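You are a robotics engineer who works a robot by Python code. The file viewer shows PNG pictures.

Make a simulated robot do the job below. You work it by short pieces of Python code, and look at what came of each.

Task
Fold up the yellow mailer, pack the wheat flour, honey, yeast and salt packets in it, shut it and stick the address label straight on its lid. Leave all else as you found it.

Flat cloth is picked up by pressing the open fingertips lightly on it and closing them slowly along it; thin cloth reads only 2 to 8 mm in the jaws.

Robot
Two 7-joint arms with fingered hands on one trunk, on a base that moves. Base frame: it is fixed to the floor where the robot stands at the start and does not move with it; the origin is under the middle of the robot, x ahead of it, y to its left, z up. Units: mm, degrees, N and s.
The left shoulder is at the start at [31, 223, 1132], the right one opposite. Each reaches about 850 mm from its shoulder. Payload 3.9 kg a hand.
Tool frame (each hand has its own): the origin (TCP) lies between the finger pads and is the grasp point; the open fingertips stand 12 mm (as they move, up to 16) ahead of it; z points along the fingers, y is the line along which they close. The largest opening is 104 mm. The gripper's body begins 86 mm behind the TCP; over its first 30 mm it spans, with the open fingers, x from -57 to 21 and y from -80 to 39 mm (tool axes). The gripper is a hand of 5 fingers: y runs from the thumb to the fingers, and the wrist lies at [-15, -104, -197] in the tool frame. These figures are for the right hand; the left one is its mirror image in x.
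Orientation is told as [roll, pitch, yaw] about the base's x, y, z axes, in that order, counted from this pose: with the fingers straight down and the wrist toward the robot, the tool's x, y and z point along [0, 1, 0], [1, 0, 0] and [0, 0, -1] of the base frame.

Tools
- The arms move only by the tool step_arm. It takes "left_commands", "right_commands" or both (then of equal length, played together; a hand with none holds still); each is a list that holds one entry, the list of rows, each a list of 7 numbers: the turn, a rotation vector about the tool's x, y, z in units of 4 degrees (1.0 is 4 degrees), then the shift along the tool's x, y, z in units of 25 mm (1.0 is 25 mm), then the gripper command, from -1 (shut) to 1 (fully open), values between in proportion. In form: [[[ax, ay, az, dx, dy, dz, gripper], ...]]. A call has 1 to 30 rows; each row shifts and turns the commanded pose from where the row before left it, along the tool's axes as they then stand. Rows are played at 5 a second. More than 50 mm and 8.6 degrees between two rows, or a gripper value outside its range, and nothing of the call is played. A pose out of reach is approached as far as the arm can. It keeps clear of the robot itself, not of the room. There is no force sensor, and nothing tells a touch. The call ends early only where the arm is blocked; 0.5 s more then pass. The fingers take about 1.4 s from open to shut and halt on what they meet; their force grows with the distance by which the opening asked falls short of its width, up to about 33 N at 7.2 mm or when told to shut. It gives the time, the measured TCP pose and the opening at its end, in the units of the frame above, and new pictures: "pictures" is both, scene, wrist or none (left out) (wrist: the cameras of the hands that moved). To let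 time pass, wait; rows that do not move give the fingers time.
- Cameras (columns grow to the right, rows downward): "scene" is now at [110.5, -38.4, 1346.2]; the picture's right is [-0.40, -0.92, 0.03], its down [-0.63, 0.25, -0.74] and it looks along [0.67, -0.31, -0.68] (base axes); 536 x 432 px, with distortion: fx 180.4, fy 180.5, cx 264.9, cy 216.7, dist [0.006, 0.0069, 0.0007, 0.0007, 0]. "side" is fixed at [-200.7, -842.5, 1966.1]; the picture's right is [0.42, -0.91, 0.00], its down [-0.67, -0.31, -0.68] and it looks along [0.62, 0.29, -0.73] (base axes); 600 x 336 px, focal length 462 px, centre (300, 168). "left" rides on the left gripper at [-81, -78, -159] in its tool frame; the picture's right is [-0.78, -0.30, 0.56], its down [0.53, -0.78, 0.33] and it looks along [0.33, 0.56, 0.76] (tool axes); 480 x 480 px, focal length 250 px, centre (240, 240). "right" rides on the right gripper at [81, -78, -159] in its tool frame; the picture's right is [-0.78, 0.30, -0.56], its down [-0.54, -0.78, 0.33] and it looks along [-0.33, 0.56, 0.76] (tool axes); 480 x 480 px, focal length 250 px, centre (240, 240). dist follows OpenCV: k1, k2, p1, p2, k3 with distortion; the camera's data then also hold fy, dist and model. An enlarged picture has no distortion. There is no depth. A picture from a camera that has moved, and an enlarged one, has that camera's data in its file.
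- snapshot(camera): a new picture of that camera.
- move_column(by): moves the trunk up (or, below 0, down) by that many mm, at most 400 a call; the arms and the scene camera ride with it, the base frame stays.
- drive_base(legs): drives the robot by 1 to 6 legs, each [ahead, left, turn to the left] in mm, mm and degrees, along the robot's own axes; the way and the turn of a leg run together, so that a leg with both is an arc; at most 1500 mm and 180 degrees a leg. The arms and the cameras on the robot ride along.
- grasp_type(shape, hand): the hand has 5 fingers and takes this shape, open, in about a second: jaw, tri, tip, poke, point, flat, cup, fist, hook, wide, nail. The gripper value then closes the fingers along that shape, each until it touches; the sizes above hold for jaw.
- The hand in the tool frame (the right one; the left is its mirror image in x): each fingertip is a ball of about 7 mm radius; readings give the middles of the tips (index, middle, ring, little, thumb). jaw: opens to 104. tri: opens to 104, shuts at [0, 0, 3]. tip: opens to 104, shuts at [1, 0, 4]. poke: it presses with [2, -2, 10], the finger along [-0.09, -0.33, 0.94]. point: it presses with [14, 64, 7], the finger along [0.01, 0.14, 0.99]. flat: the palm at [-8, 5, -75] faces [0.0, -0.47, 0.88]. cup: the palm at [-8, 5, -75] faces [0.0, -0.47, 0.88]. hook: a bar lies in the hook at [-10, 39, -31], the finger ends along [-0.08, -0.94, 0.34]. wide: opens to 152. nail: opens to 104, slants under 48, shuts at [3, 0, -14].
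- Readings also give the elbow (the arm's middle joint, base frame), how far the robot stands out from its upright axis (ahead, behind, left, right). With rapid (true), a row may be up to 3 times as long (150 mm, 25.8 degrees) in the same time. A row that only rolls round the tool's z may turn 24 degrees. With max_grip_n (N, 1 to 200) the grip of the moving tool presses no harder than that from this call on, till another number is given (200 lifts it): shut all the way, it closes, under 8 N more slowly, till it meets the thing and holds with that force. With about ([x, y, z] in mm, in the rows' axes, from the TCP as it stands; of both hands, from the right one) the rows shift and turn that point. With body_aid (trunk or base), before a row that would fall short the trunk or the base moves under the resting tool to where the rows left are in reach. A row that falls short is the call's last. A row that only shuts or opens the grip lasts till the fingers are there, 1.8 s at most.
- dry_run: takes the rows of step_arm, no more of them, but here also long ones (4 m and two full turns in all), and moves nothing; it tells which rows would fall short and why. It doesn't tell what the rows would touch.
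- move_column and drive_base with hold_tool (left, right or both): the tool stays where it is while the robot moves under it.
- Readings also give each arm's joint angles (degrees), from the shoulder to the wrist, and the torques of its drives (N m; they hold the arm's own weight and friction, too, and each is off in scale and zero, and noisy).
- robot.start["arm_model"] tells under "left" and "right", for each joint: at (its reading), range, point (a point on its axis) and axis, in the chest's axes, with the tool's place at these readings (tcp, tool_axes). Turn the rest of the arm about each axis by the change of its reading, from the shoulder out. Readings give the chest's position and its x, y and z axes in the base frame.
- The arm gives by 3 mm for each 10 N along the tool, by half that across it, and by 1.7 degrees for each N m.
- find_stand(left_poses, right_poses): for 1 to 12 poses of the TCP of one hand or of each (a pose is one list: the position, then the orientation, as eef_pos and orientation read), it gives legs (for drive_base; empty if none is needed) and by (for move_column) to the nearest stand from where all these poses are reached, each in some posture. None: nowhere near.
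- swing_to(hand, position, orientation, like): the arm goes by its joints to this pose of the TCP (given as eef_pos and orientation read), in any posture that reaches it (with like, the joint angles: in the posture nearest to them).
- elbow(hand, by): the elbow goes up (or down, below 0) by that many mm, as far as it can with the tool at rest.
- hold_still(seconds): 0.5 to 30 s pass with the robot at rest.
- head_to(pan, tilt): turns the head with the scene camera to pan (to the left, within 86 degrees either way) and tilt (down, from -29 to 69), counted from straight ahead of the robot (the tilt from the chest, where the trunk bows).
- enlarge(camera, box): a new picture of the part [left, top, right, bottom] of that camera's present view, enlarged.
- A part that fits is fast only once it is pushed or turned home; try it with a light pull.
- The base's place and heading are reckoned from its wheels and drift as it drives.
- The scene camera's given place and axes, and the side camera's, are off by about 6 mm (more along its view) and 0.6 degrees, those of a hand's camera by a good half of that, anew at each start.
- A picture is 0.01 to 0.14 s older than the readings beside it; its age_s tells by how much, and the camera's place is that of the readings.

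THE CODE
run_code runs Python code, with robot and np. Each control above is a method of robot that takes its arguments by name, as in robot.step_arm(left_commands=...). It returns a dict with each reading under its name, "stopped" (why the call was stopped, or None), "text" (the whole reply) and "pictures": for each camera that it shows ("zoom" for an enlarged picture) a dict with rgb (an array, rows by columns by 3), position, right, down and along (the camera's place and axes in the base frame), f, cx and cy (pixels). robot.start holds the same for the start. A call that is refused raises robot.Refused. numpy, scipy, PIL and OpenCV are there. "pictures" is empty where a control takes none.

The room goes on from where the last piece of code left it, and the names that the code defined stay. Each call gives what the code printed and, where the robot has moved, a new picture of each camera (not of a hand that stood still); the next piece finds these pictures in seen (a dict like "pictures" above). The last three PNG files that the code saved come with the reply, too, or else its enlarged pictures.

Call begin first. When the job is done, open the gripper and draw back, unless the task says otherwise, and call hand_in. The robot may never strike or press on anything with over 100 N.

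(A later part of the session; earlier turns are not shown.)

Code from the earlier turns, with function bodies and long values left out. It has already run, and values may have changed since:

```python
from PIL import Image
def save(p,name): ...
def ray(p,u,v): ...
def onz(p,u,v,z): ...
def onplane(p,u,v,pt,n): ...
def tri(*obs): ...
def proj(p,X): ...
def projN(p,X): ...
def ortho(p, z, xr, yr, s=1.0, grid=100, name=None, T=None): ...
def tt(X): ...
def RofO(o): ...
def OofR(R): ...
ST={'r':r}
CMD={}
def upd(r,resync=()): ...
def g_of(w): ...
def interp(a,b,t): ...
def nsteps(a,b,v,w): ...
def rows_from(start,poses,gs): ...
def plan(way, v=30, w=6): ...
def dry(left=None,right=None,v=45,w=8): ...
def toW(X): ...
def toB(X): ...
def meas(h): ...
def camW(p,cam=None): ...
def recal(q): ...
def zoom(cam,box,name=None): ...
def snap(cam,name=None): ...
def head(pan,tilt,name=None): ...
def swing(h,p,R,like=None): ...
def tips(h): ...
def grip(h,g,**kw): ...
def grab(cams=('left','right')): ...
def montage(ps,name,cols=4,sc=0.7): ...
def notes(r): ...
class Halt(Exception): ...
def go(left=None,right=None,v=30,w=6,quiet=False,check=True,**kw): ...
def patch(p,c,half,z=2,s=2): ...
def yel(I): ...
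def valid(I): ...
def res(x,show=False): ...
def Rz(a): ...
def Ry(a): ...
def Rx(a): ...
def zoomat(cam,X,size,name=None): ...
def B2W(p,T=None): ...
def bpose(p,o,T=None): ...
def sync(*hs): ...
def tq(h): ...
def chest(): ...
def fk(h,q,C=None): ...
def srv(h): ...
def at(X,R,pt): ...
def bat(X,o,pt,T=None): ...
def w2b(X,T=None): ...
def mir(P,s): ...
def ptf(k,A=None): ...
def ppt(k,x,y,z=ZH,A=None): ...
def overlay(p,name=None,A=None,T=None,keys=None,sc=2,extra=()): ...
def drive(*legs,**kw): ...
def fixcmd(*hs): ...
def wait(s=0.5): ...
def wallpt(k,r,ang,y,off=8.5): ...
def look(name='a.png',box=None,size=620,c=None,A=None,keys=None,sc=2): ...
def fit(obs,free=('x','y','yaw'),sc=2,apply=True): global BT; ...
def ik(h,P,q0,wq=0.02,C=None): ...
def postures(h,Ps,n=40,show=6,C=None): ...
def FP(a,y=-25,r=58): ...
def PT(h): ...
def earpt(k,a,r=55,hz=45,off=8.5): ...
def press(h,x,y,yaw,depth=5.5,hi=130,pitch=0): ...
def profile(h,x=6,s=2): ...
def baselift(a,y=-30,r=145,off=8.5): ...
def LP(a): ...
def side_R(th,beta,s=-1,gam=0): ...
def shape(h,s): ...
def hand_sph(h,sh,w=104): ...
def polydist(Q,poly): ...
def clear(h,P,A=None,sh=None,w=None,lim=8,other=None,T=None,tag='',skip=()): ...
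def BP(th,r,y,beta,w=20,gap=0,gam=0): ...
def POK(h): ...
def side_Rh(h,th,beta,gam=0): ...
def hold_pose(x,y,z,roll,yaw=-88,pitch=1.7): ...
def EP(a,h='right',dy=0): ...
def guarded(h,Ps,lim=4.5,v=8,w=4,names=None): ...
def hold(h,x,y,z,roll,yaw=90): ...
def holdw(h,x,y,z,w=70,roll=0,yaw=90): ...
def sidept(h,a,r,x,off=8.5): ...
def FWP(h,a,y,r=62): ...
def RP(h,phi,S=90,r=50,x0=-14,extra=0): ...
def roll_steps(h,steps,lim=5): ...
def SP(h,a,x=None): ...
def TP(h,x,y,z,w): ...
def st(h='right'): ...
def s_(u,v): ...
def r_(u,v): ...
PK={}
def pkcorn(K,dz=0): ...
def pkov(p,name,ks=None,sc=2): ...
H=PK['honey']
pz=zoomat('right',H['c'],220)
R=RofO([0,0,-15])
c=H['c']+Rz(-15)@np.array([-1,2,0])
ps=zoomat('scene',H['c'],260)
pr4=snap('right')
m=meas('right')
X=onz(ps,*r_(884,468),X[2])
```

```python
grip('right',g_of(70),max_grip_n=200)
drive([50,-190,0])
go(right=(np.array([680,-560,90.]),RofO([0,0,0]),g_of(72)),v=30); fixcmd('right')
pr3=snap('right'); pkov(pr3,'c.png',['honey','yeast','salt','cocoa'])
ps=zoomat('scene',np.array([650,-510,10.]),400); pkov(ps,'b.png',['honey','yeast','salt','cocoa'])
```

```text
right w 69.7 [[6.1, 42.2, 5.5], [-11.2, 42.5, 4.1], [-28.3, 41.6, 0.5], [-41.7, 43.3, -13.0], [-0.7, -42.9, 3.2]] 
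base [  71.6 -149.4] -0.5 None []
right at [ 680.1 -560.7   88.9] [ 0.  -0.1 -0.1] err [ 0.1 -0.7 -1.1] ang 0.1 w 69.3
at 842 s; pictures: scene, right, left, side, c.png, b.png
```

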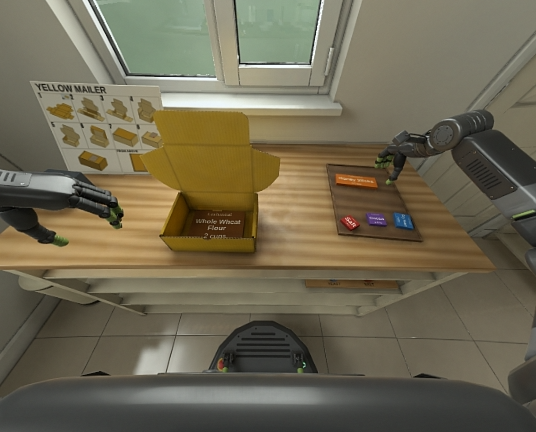

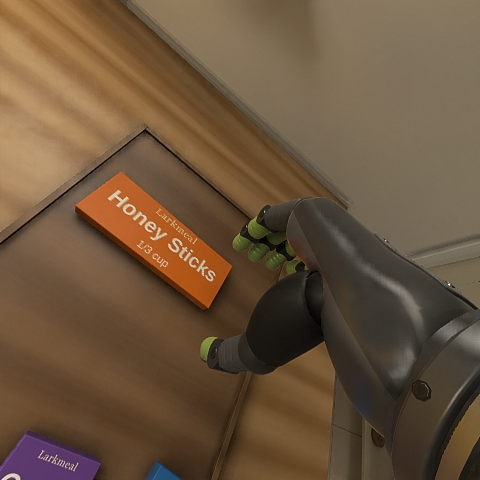

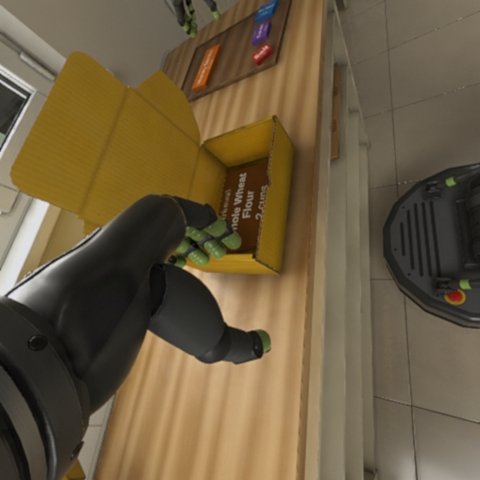

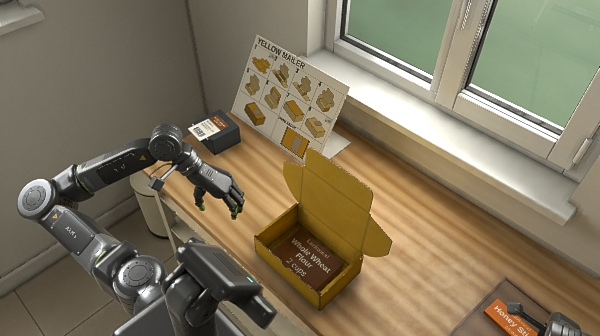

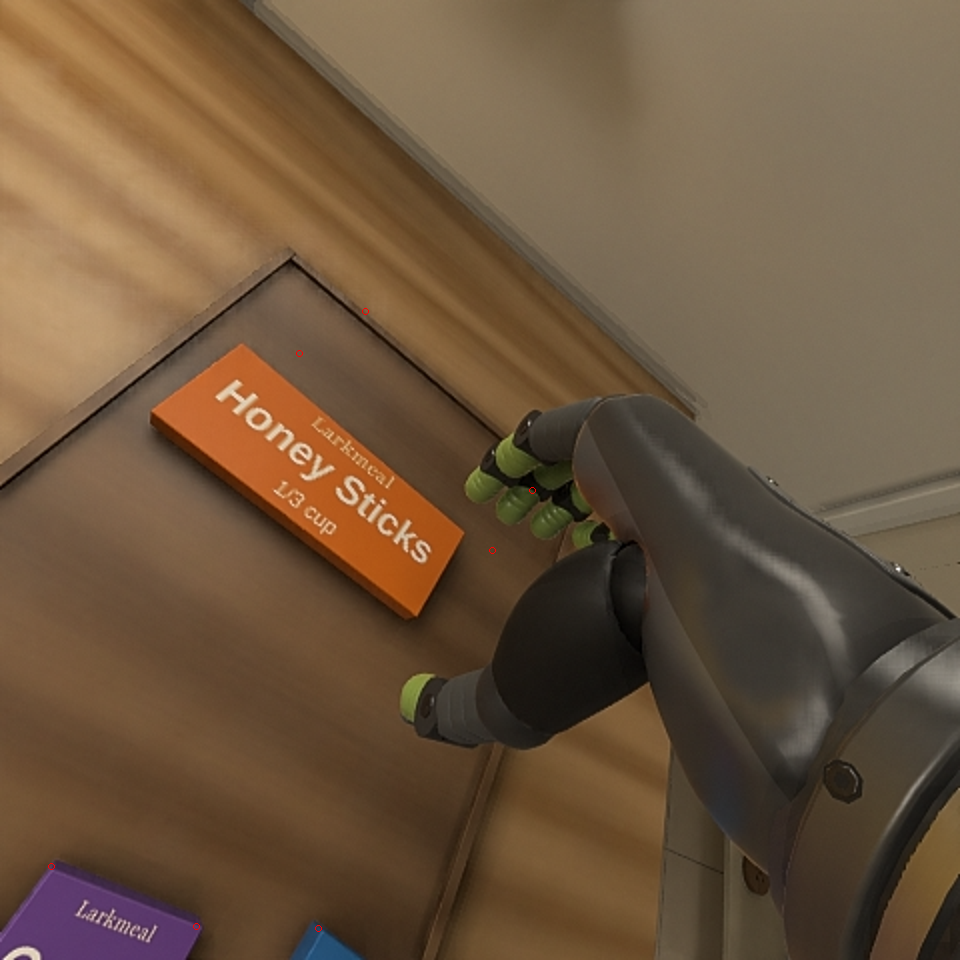

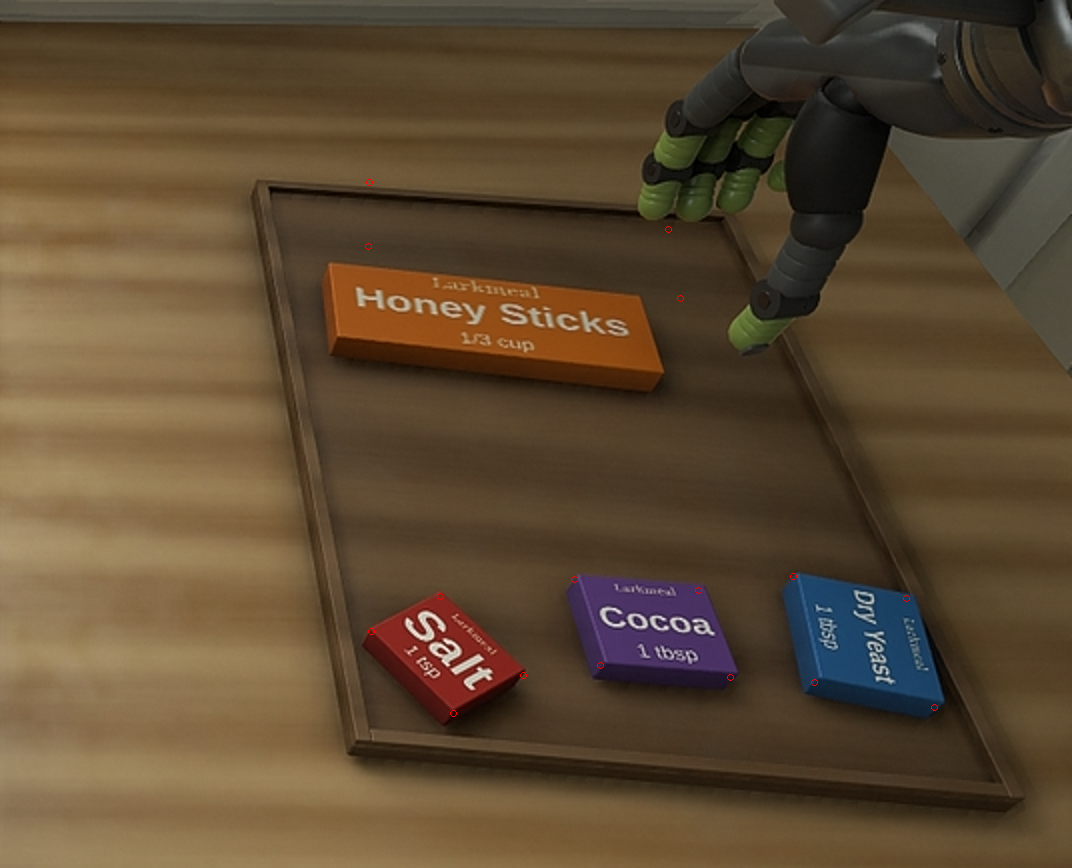

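```python
def rect(C):
    C=np.array(C); ex=(C[1]-C[0]+C[2]-C[3])/2; ey=(C[0]-C[3]+C[1]-C[2])/2
    yaw=np.degrees((np.arctan2(ex[1],ex[0])*np.linalg.norm(ex)+np.arctan2(-ey[0],ey[1])*np.linalg.norm(ey))/(np.linalg.norm(ex)+np.linalg.norm(ey)))
    return dict(c=C.mean(0),lx=round(np.linalg.norm(ex),1),ly=round(np.linalg.norm(ey),1),yaw=round(yaw,1))
X=[tri((ps,*r_(*a)),(pr3,*r_(*b))) for a,b in [((336,336),(151,411)),((329,264),(241,344)),((640,296),(465,534)),((663,372),(417,615))]]
print(X); PK['honey']=H=rect([x[0] for x in X]); print(H)
print(tri((ps,*r_(579,575)),(pr3,*r_(56,860))),tri((ps,*r_(705,586)),(pr3,*r_(200,920))),tri((ps,*r_(799,574)),(pr3,*r_(321,926))))
for k,L in [('yeast',[(819,680),(799,574),(916,597),(944,704)]),('salt',[(372,628),(441,593),(526,672),(454,710)]),('cocoa',[(604,663),(579,575),(705,586),(738,674)])]:
    PK[k]=rect([onz(ps,*r_(*uv),18.) for uv in L]); print(k,PK[k])
R=RofO([0,0,H['yaw']]); c=H['c']+Rz(H['yaw'])@np.array([0,3,0])
go(right=(np.array([c[0],c[1],45.]),R,g_of(70)),v=15); fixcmd('right')
for z in (24,20,18,16.5,15,13.5):
    go(right=(np.array([c[0],c[1],z]),R),v=4,quiet=True); e=meas('right')[0]-CMD['right'][0]; print(z,e,tq('right'))
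    if e[2]>2.8: break
pkov(zoomat('right',H['c'],200),'c.png',['honey'])
```

```text
[(array([ 707.6, -427. ,   18.2]), [0.6, 0.6]), (array([ 760.9, -436. ,   18.7]), [0.3, 0.3]), (array([ 736.3, -583.1,   20.1]), [0.4, 0.4]), (array([ 683.3, -574.4,   19.3]), [0.1, 0.1])]
{'c': array([ 722. , -505.1,   19.1]), 'lx': np.float64(53.9), 'ly': np.float64(149.3), 'yaw': np.float64(-9.4)}
(array([ 562.6, -493.3,   16.6]), [0.8, 0.8]) (array([ 556.9, -543.3,   16.7]), [1.3, 1.3]) (array([ 563.3, -585.8,   16.8]), [1.0, 1.0])
yeast {'c': array([ 529.3, -599.8,   18. ]), 'lx': np.float64(56.0), 'ly': np.float64(45.3), 'yaw': np.float64(-15.5)}
salt {'c': array([ 522. , -426.5,   18. ]), 'lx': np.float64(38.3), 'ly': np.float64(45.5), 'yaw': np.float64(-61.2)}
cocoa {'c': array([ 535.8, -515.7,   18. ]), 'lx': np.float64(45.3), 'ly': np.float64(51.4), 'yaw': np.float64(-6.2)}
right at [ 723.5 -502.4   45.2] [ 0.2 -0.1 -9.4] err [ 1.  -0.3  0.2] ang 0.2 w 69.3
24 [0.5 1.  1.9] [16.2  3.3  6.3  2.1 -0.4  0.7  0.1]
20 [-1.7 -0.1  0.1] [15.7  3.3  6.2  2.1 -0.5  0.7  0.1]
18 [-1.4  0.1  1.8] [14.6  3.   5.7  1.9 -0.3  0.5  0.1]
16.5 [-0.4 -0.1  3.6] [13.7  3.4  4.5  2.1  0.   0.1  0.1]
at 846 s; pictures: scene, right, side, c.png
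```

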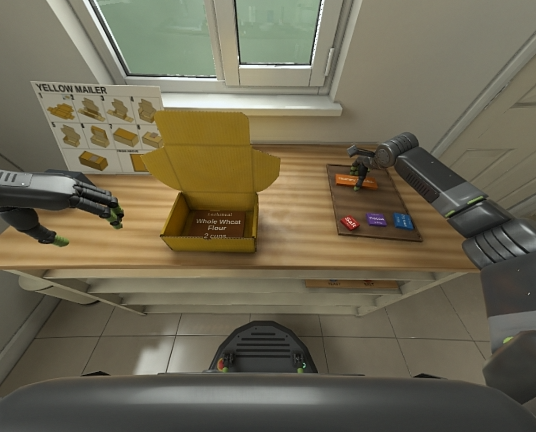

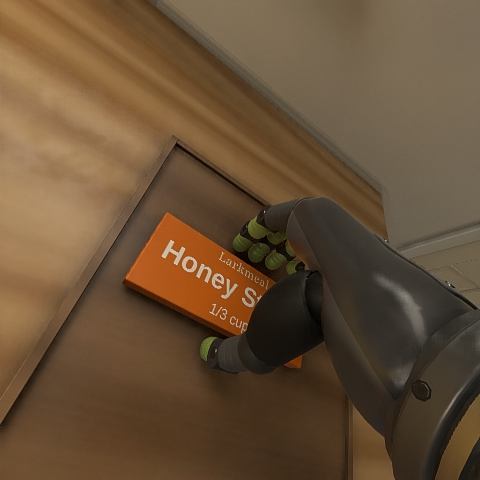

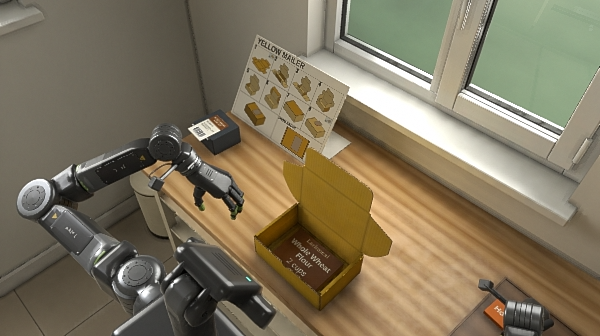

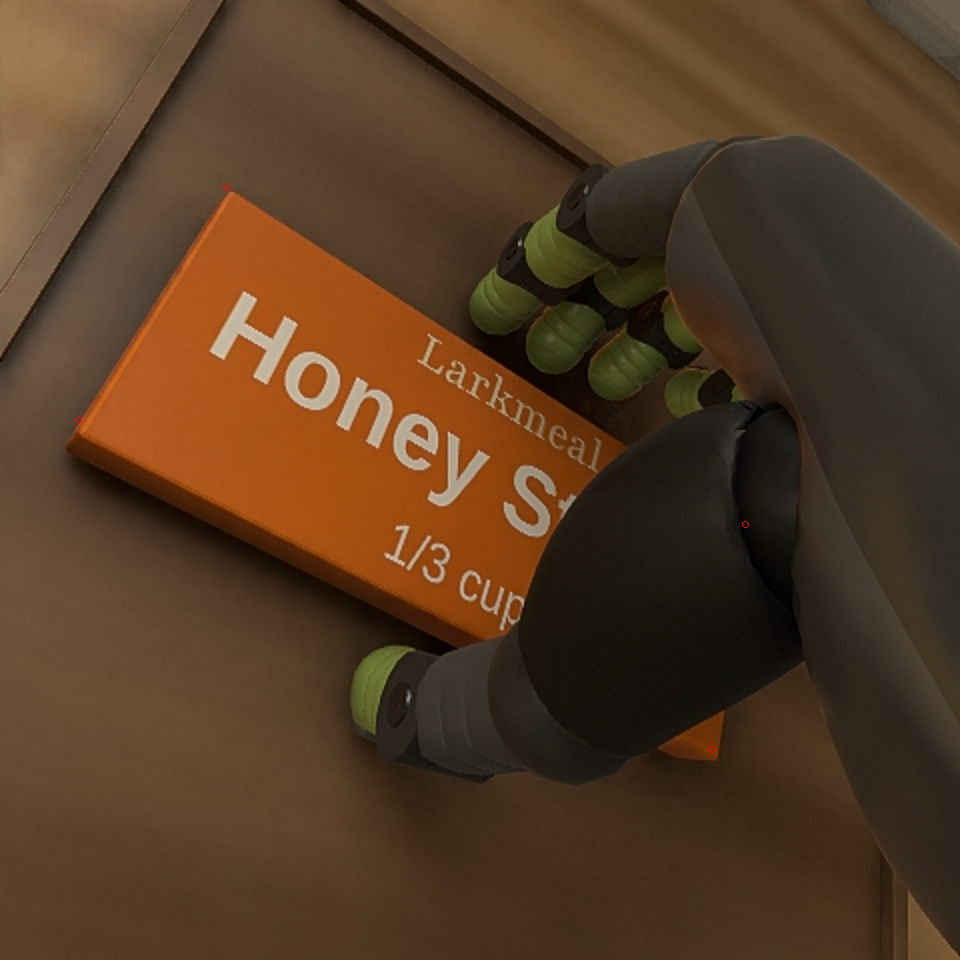

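```python
go(right=(np.array([c[0],c[1],50.]),R),v=10,quiet=True)
shape('right','tri'); wait(0.5); grip('right',g_of(66)); wait(0.5); print(ST['r']['right_fingertips'])
c=H['c']+Rz(H['yaw'])@np.array([0,0,0])
go(right=(np.array([c[0],c[1],26.]),R),v=10,quiet=True)
for z in (21,19.5,18,16.5):
    go(right=(np.array([c[0],c[1],z]),R),v=3,quiet=True); e=meas('right')[0]-CMD['right'][0]; print(z,e,tq('right'))
    if e[2]>2.3: break
grip('right',-1,max_grip_n=12); wait(1); print(ST['r']['right_width'],ST['r']['right_fingertips'],meas('right')[0])
p0=zoom('right',[90,170,330,410]); 
go(right=(np.array([c[0],c[1],32.]),R),v=3); wait(1.5); print(ST['r']['right_width'],ST['r']['right_fingertips'])
p1=zoom('right',[90,170,330,410]); 
Image.fromarray(np.hstack([p0['rgb'],p1['rgb']])).save('c.png')
ps=zoomat('scene',H['c'],220); pkov(ps,'b.png',['honey'])
```

```text
right tri [[8.2, 53.9, 3.9], [-8.0, 59.1, 3.1], [-24.5, -6.6, -56.4], [-36.2, -8.2, -61.0], [0.6, -60.1, 1.8]]
right w 66.0 [[8.7, 38.6, 3.9], [-8.6, 40.6, 3.8], [-24.5, -6.6, -56.4], [-36.8, -7.2, -62.2], [0.2, -41.0, 3.2]] 
[[8.8, 40.0, 3.8], [-8.6, 40.6, 3.8], [-24.5, -6.6, -56.4], [-36.8, -7.2, -62.2], [0.2, -41.0, 3.2]]
21 [-0.5  1.  -0.8] [15.6  4.1  6.3  2.3 -0.3  0.6  0. ]
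19.5 [-0.1  1.1  0.4] [14.7  3.1  5.8  1.7 -0.2  0.5  0.1]
18 [-0.3  1.1  1.7] [13.9  4.2  5.4  2.  -0.2  0.3  0. ]
16.5 [0.1 1.2 3.5] [13.3  3.2  4.9  1.4 -0.2  0.2 -0. ]
right w 55.2 [[9.1, 32.0, 3.8], [-9.2, 33.8, 4.3], [-24.5, -6.6, -56.4], [-36.8, -7.2, -62.2], [-0.4, -37.2, 2.8]] 
49.8 [[8.1, 30.8, 4.1], [-8.8, 31.1, 2.8], [-24.8, -7.2, -61.7], [-35.2, -8.1, -66.2], [0.0, -35.3, 4.0]] [ 721.9 -504.6   19.6]
right at [ 720.8 -505.    30.7] [ 0.1  0.1 -9.4] err [-1.2  0.1 -1.3] ang 0.1 w 49.6
49.5 [[8.1, 30.8, 4.1], [-8.8, 31.1, 2.8], [-24.3, -4.7, -65.5], [-36.9, -6.5, -71.2], [-1.0, -34.6, 3.0]]
at 859 s; pictures: scene, right, side, c.png, b.png
```

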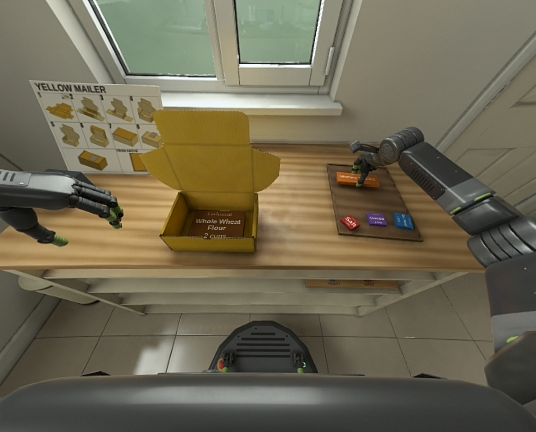

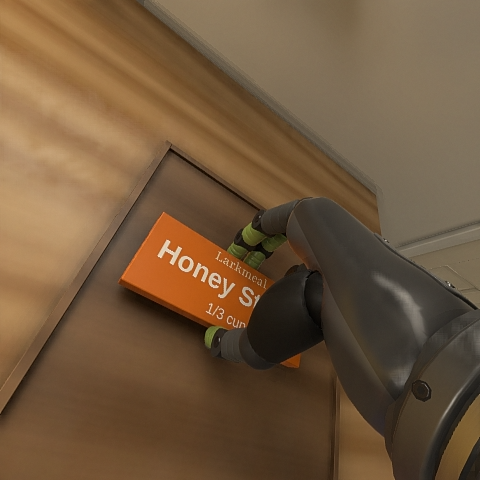

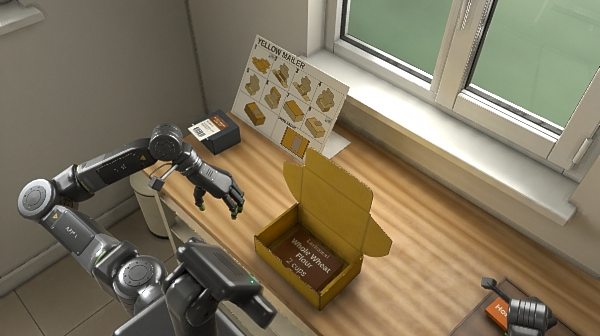

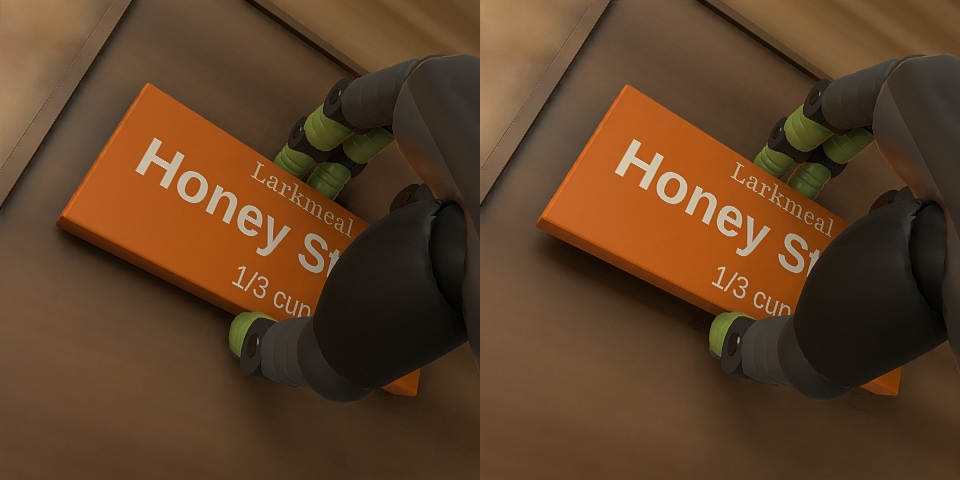

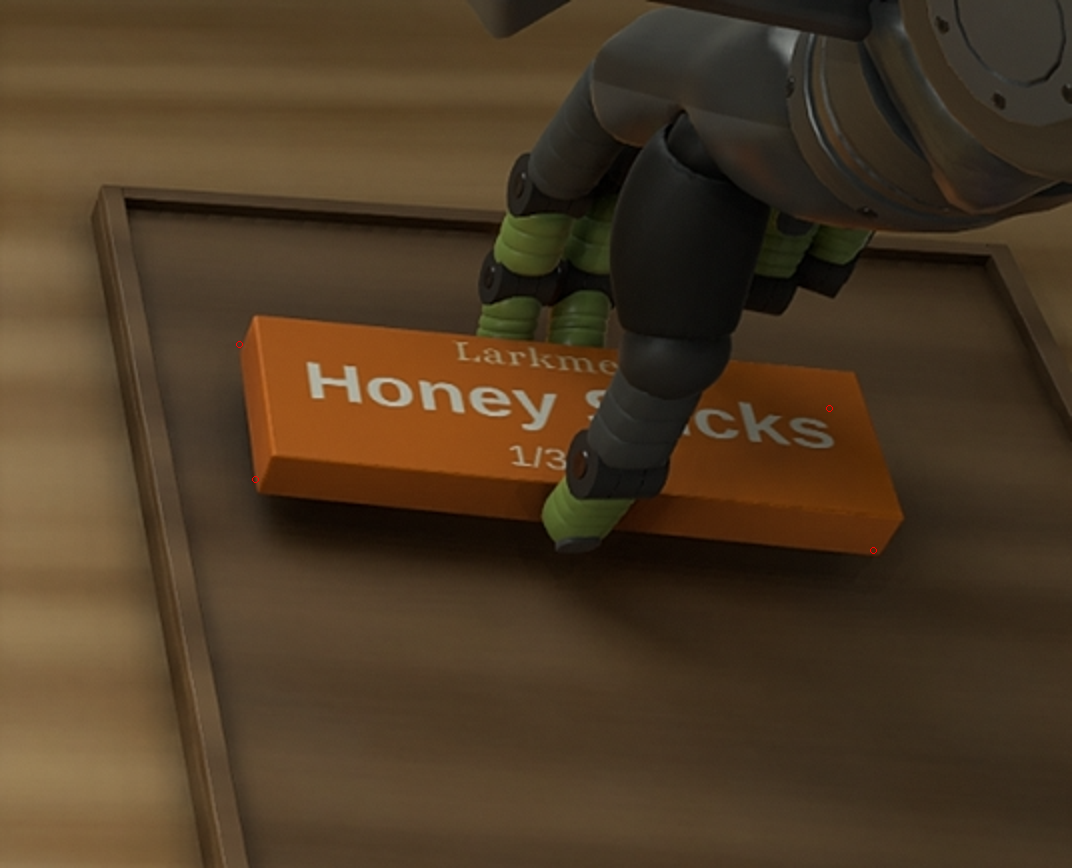

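```python
def hcorner(p):
    im=np.asarray(p['rgb']).astype(int); m=(im[...,0]>130)&(im[...,0]-im[...,1]>70)&(im[...,2]<50)
    ys,xs=np.nonzero(m); return m.sum(), xs.min(), ys.min(), round(xs.mean(),1), round(ys.mean(),1)
print(hcorner(p0),hcorner(p1))
for i in range(3):
    wait(3); p2=zoom('right',[90,170,330,410]); print(ST['r']['right_width'],hcorner(p2))
go(right=[(np.array([c[0]-50,c[1]+10,33.]),R),(np.array([c[0]-80,c[1]+10,33.]),RofO([0,0,0]))],v=14,w=3); p2=zoom('right',[90,170,330,410]); print(ST['r']['right_width'],hcorner(p2))
Image.fromarray(np.hstack([p1['rgb'],p2['rgb']])).save('c.png')
```

```text
(np.int64(27430), np.int64(62), np.int64(84), np.float64(190.1), np.float64(203.7)) (np.int64(28765), np.int64(60), np.int64(86), np.float64(194.1), np.float64(206.7))
49.5 (np.int64(28992), np.int64(60), np.int64(86), np.float64(194.9), np.float64(207.1))
48.6 (np.int64(29064), np.int64(56), np.int64(82), np.float64(193.3), np.float64(204.7))
49.5 (np.int64(27126), np.int64(61), np.int64(84), np.float64(188.1), np.float64(203.0))
right at [ 641.6 -493.4   32.8] [ 0.5  0.2 -0.1] err [-0.4  1.7 -0.2] ang 0.5 w 49.5
49.5 (np.int64(28202), np.int64(56), np.int64(85), np.float64(191.0), np.float64(204.8))
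at 870 s; pictures: scene, right, side, c.png
```

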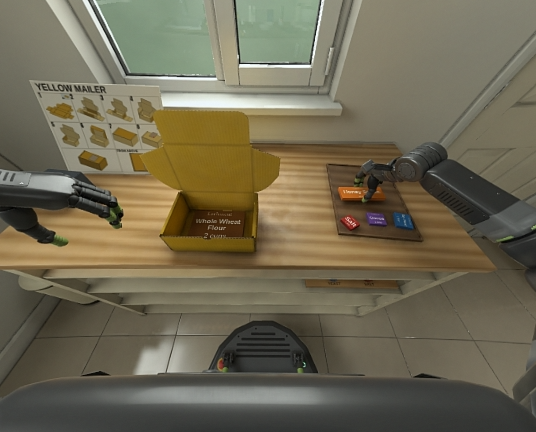

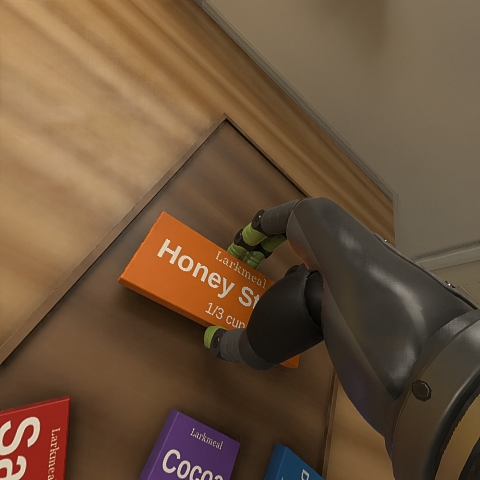

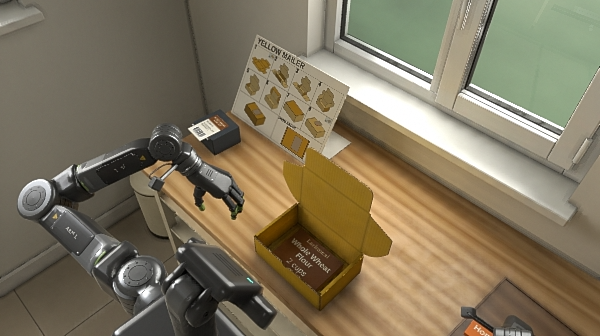

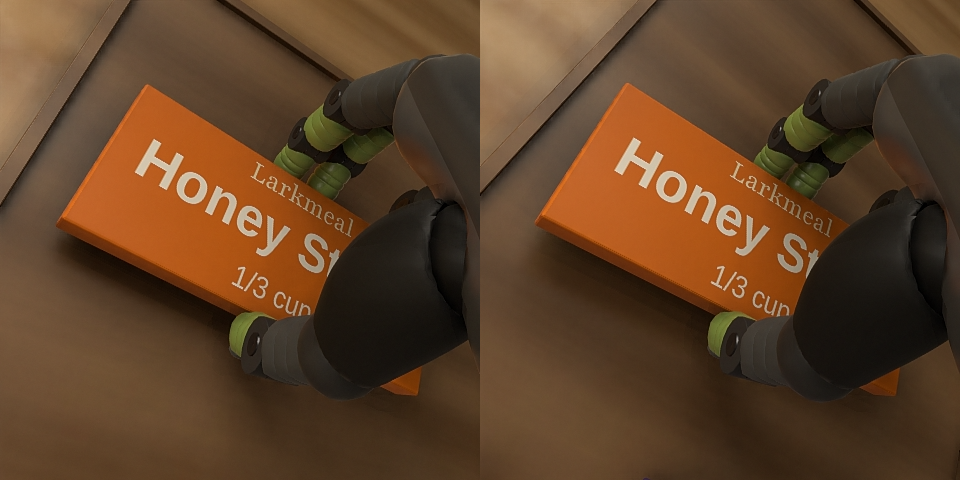

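```python
R0=RofO([0,0,0])
go(right=[(np.array([620,-470,45.]),R0),(np.array([530,-425,48.]),R0)],v=12)
drive([-50,190,0]); print(meas('right')[0],ST['r']['right_width'])
pb=look('a.png',size=520,c=np.array([520,0,110.]))
p2=zoom('right',[90,170,330,410]); Image.fromarray(np.hstack([p1['rgb'],p2['rgb']])).save('c.png')
```

```text
right at [ 530.4 -425.2   50. ] [ 0.4  0.1 -0.2] err [ 0.4 -0.2  2. ] ang 0.5 w 0.0
base [29.1 47.3] -0.10000000000000142 None []
[ 480.7 -231.2   48.7] 0.0
at 875 s; pictures: scene, right, left, side, a.png, c.png
```

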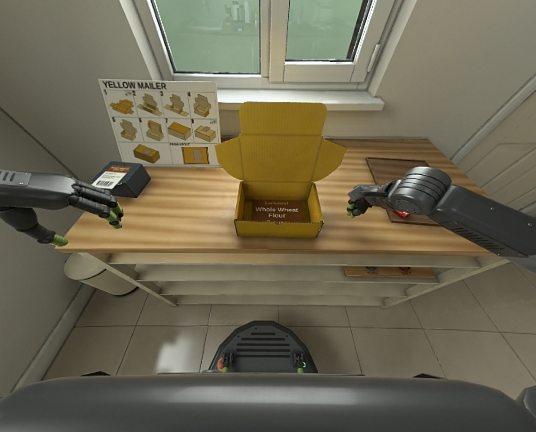

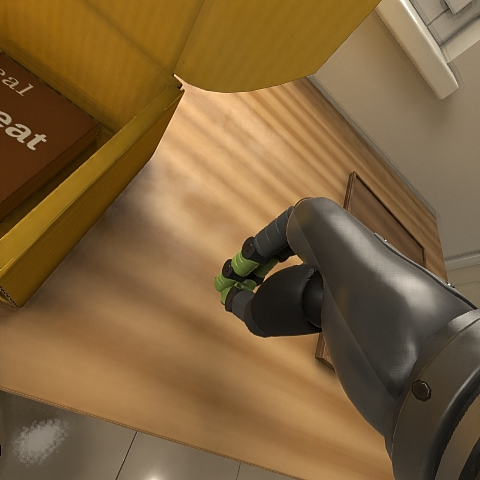

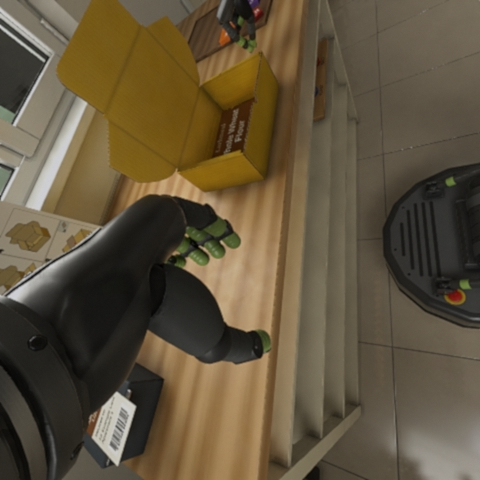

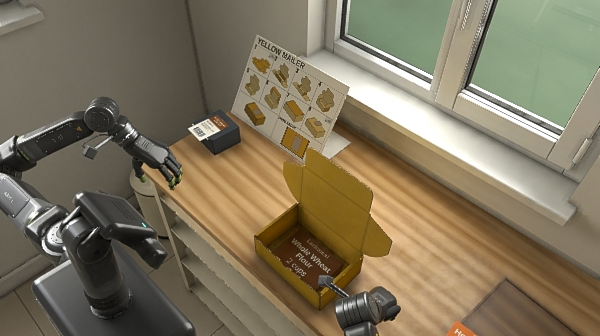

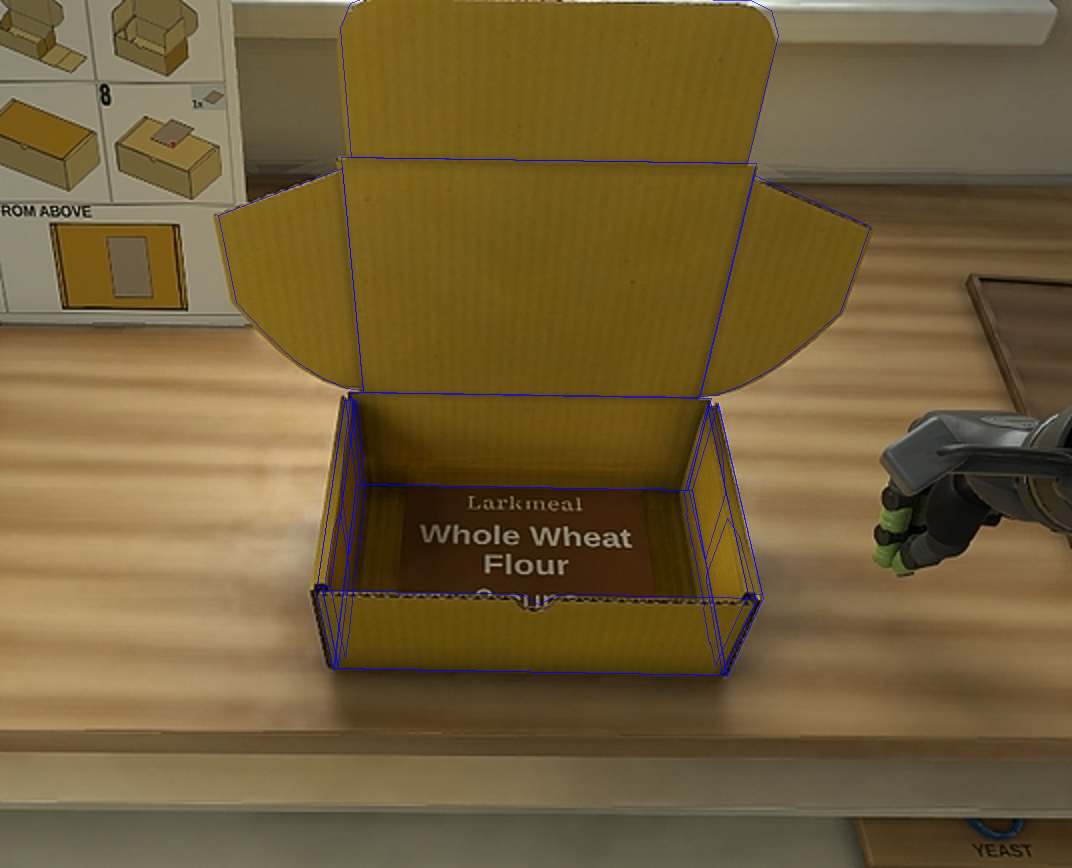

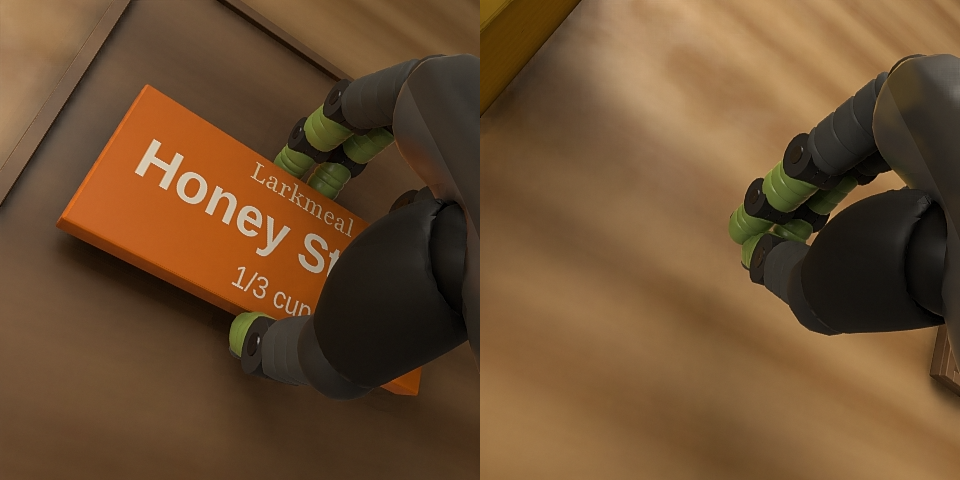

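```python
grip('right',g_of(70),max_grip_n=200)
go(right=(np.array([480,-240,110.]),R0),v=25)
drive([45,-190,0])
go(right=(np.array([560,-590,100.]),RofO([0,0,15]),g_of(72)),v=30); fixcmd('right')
pr3=snap('right'); pkov(pr3,'c.png',['yeast','salt','cocoa'])
ps=zoomat('scene',np.array([590,-490,10.]),360); pkov(ps,'b.png',['yeast','salt','cocoa'])
```

```text
right w 70.4 [[8.1, 41.8, 4.2], [-8.5, 41.3, 3.7], [-25.0, -7.6, -55.4], [-37.6, -7.9, -62.5], [-0.2, -43.2, 2.5]] 
right at [ 479.1 -239.2  109.4] [ 0.2 -0.   0.3] err [-0.9  0.8 -0.6] ang 0.4 w 70.4
base [  71.3 -152.1] -0.10000000000000142 None []
right at [ 558.  -590.9   98.5] [ 0.2  0.  15.2] err [-2.  -0.9 -1.5] ang 0.3 w 72.4
at 881 s; pictures: scene, right, left, side, c.png, b.png
```

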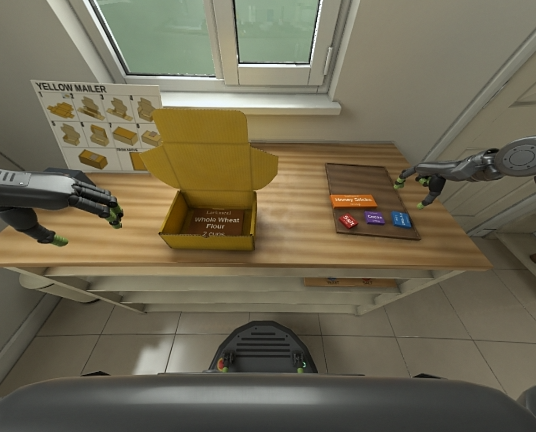

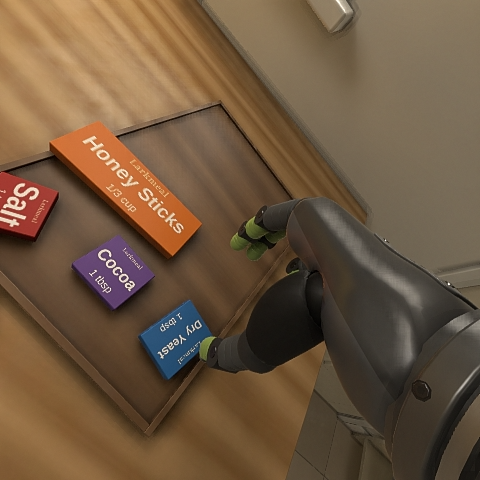

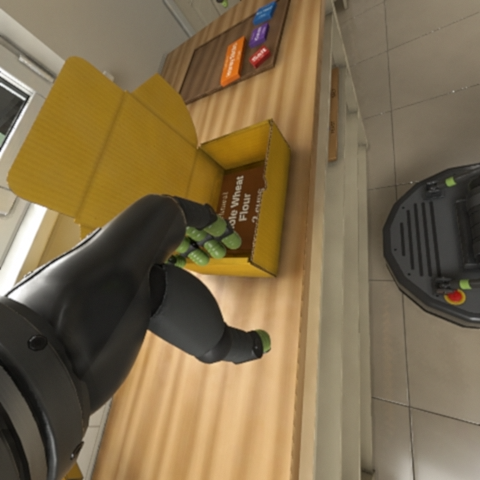

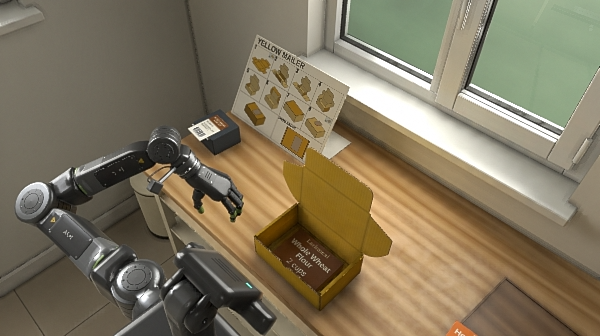

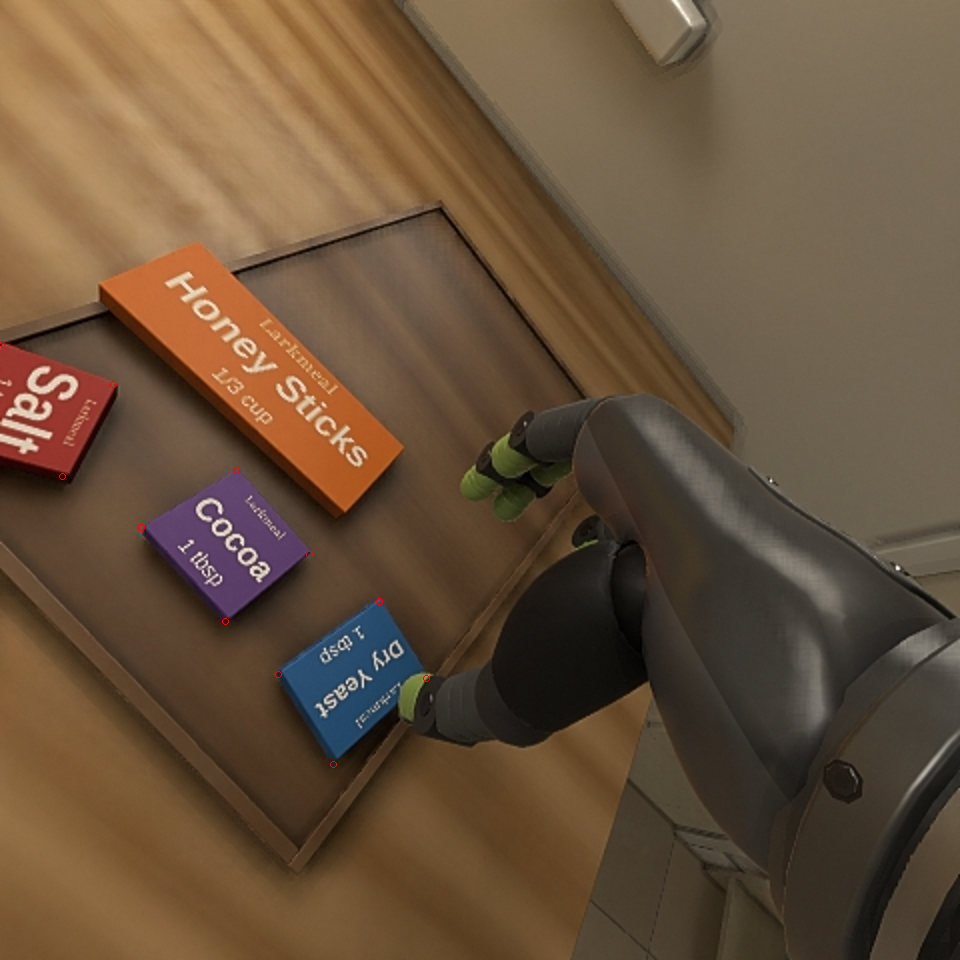

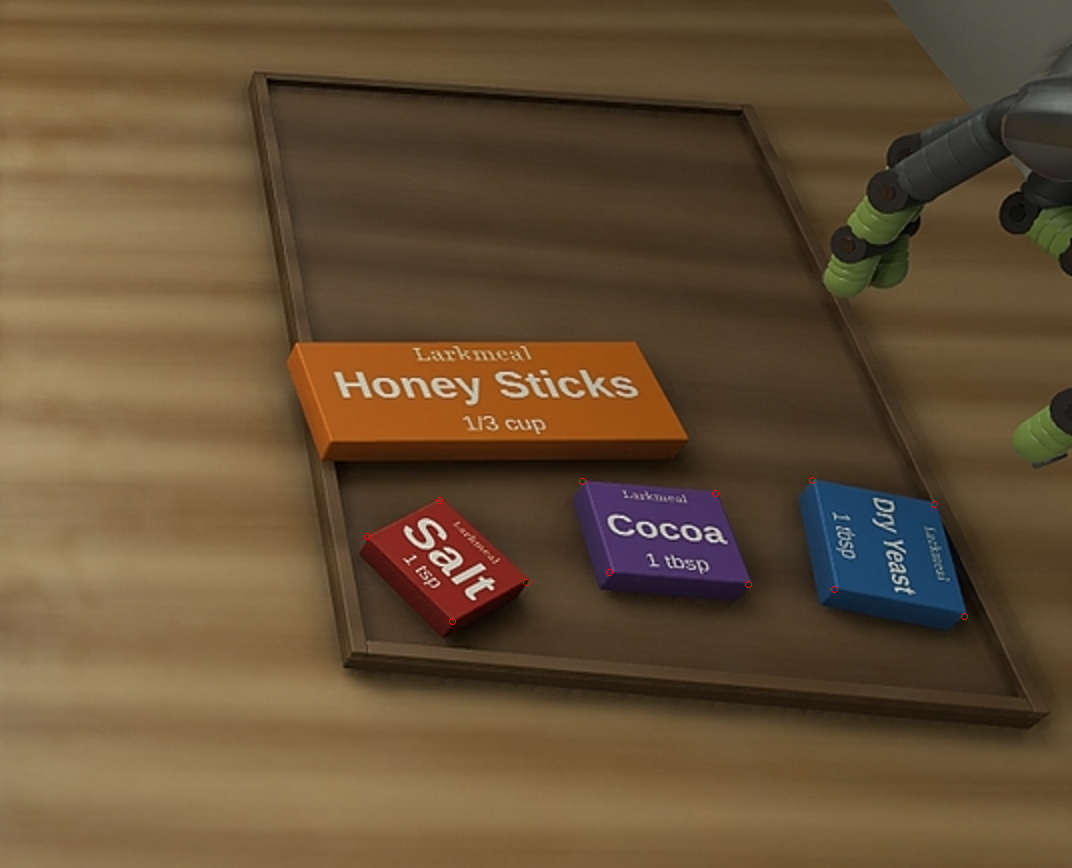

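```python
X=[tri((ps,*r_(*a)),(pr3,*r_(*b))) for a,b in [((331,442),(100,283)),((298,343),(199,240)),((636,342),(403,449)),((688,439),(342,513))]]
print(X); PK['honey']=H=rect([x[0] for x in X]); print(H)
print('rim',tri((ps,*r_(252,72)),(pr3,*r_(441,201))),tri((ps,*r_(1049,712)),(pr3,*r_(299,872))),onz(ps,*r_(346,652),10.5))
e_=(X[2][0]+X[3][0])/2; print('end',e_)
R9=RofO([0,0,90+H['yaw']]); d_=Rz(H['yaw'])@np.array([0,1.,0])
Pp=lambda s,z: (np.array([e_[0],e_[1],0])+d_*(s-15)+[0,0,z],R9,-1)
dry(right=[Pp(-12,60),Pp(-12,21.5),Pp(95,21.5)])
```

```text
[(array([ 577.7, -393.6,   23.3]), [0.6, 0.6]), (array([ 631.8, -391.9,   25. ]), [0.5, 0.5]), (array([ 635.7, -539.2,   21.8]), [0.2, 0.2]), (array([ 580.9, -540.7,   21.6]), [0.0, 0.0])]
{'c': array([ 606.5, -466.3,   22.9]), 'lx': np.float64(54.5), 'ly': np.float64(147.2), 'yaw': np.float64(1.5)}
rim (array([ 842.4, -419.8,    9.6]), [0.3, 0.3]) (array([ 460.4, -631.9,    9.5]), [0.9, 0.9]) [ 484.2 -381.2   10.5]
end [ 608.3 -539.9   21.7]
every row is in reach
right fingertips at the last pose, as now bent (base frame): [[385.0, -1019.0, 868.0], [402.0, -1023.0, 868.0], [401.0, -1075.0, 927.0], [412.0, -1080.0, 934.0], [366.0, -1103.0, 869.0]]
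at 881 s; pictures: scene, side
```

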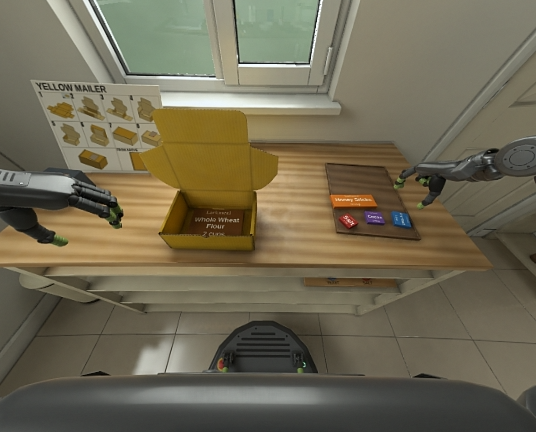

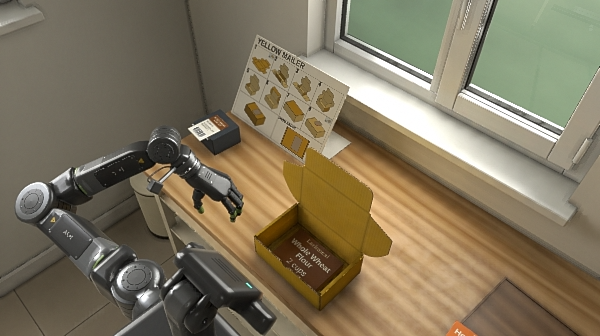

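```python
R9=RofO([0,5,90+H['yaw']])
Pp=lambda s,z: at(np.array([e_[0],e_[1],0])+d_*(s-8)+[0,0,z],R9,[0,57.5,3.5])+(g_of(100),)
go(right=Pp(-12,70),v=25); fixcmd('right'); print(tips('right'))
go(right=Pp(-12,17.5),v=8); print(tq('right'))
go(right=Pp(45,17.5),v=5); print(tq('right'))
ps=zoomat('scene',np.array([590,-450,10.]),360); pkov(ps,'b.png',['yeast','salt','cocoa'])
```

```text
right at [ 611.9 -616.4   77.7] [-0.3  5.2 91.8] err [ 1.6  0.5 -0.8] ang 0.5 w 96.3
[[ 601.3 -560.2   68.3]
 [ 619.1 -560.2   68.4]
 [ 636.8 -617.7  133.6]
 [ 649.2 -617.4  140.9]
 [ 613.3 -673.7   81.3]]
right at [ 611.1 -616.    26.1] [-0.3  5.3 91.7] err [0.8 0.8 0.1] ang 0.5 w 96.3
[16.2  3.5  3.3  2.6  0.7 -0.2  0.1]
right at [ 610.3 -559.7   26.4] [-0.4  5.2 91.6] err [1.5 0.2 0.4] ang 0.5 w 97.0
[15.   3.1  4.8  2.   0.7 -0.1 -0. ]
at 889 s; pictures: scene, right, side, b.png
```

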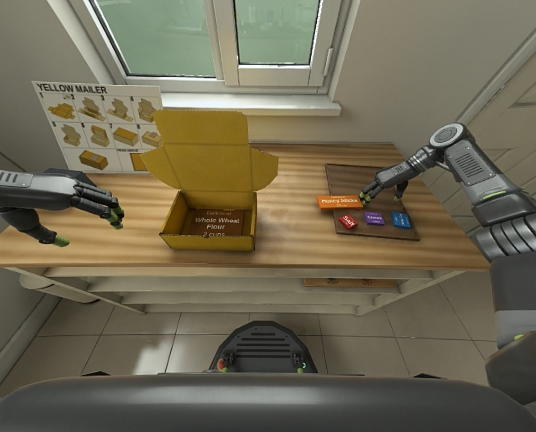

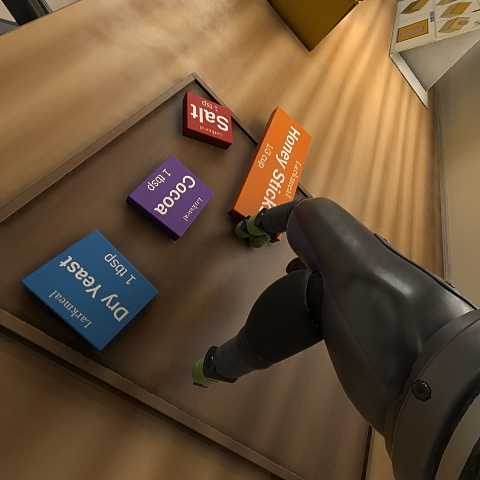

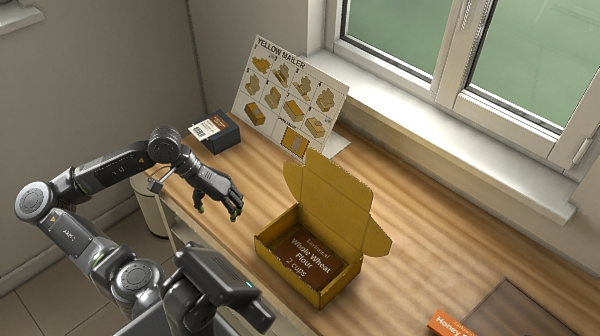

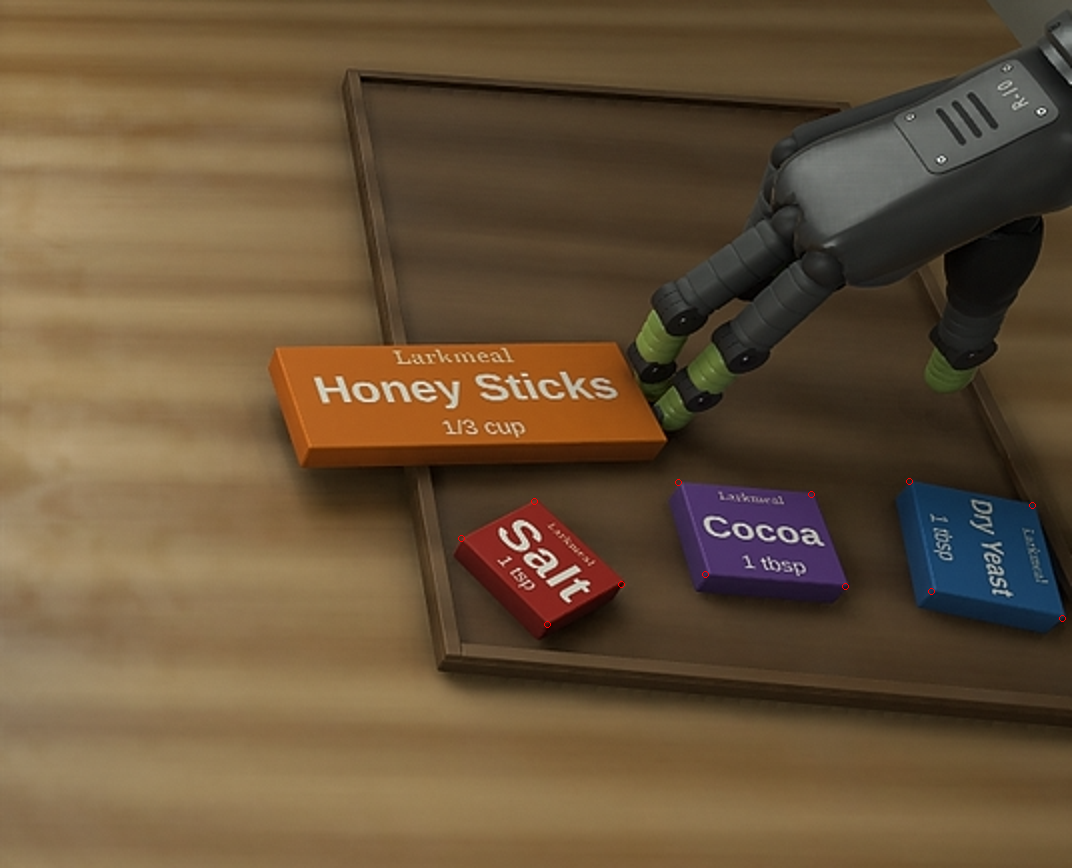

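```python
go(right=[Pp(70,18),Pp(85,20),Pp(98,21)],v=4); print(tq('right'))
go(right=[Pp(85,22),Pp(80,70)],v=10)
go(right=(np.array([575,-400,80.]),RofO([0,0,10]),g_of(72)),v=25); fixcmd('right')
pr3=snap('right'); pkov(pr3,'c.png',['salt'])
ps=zoomat('scene',np.array([590,-390,10.]),260); pkov(ps,'b.png',['salt'])
```

```text
right at [ 607.  -506.2   29.6] [-0.2  5.4 91.5] err [-0.4  0.7  0.1] ang 0.4 w 95.6
[15.4  3.5  5.6  2.5  0.7  0.1  0.1]
right at [ 606.7 -524.    78.3] [-0.3  5.3 91.4] err [-1.2  0.9 -0.2] ang 0.4 w 96.5
right at [ 574.5 -398.8   79. ] [-0.2 -0.4  9.9] err [-0.5  1.2 -1. ] ang 0.5 w 71.9
at 898 s; pictures: scene, right, side, c.png, b.png
```

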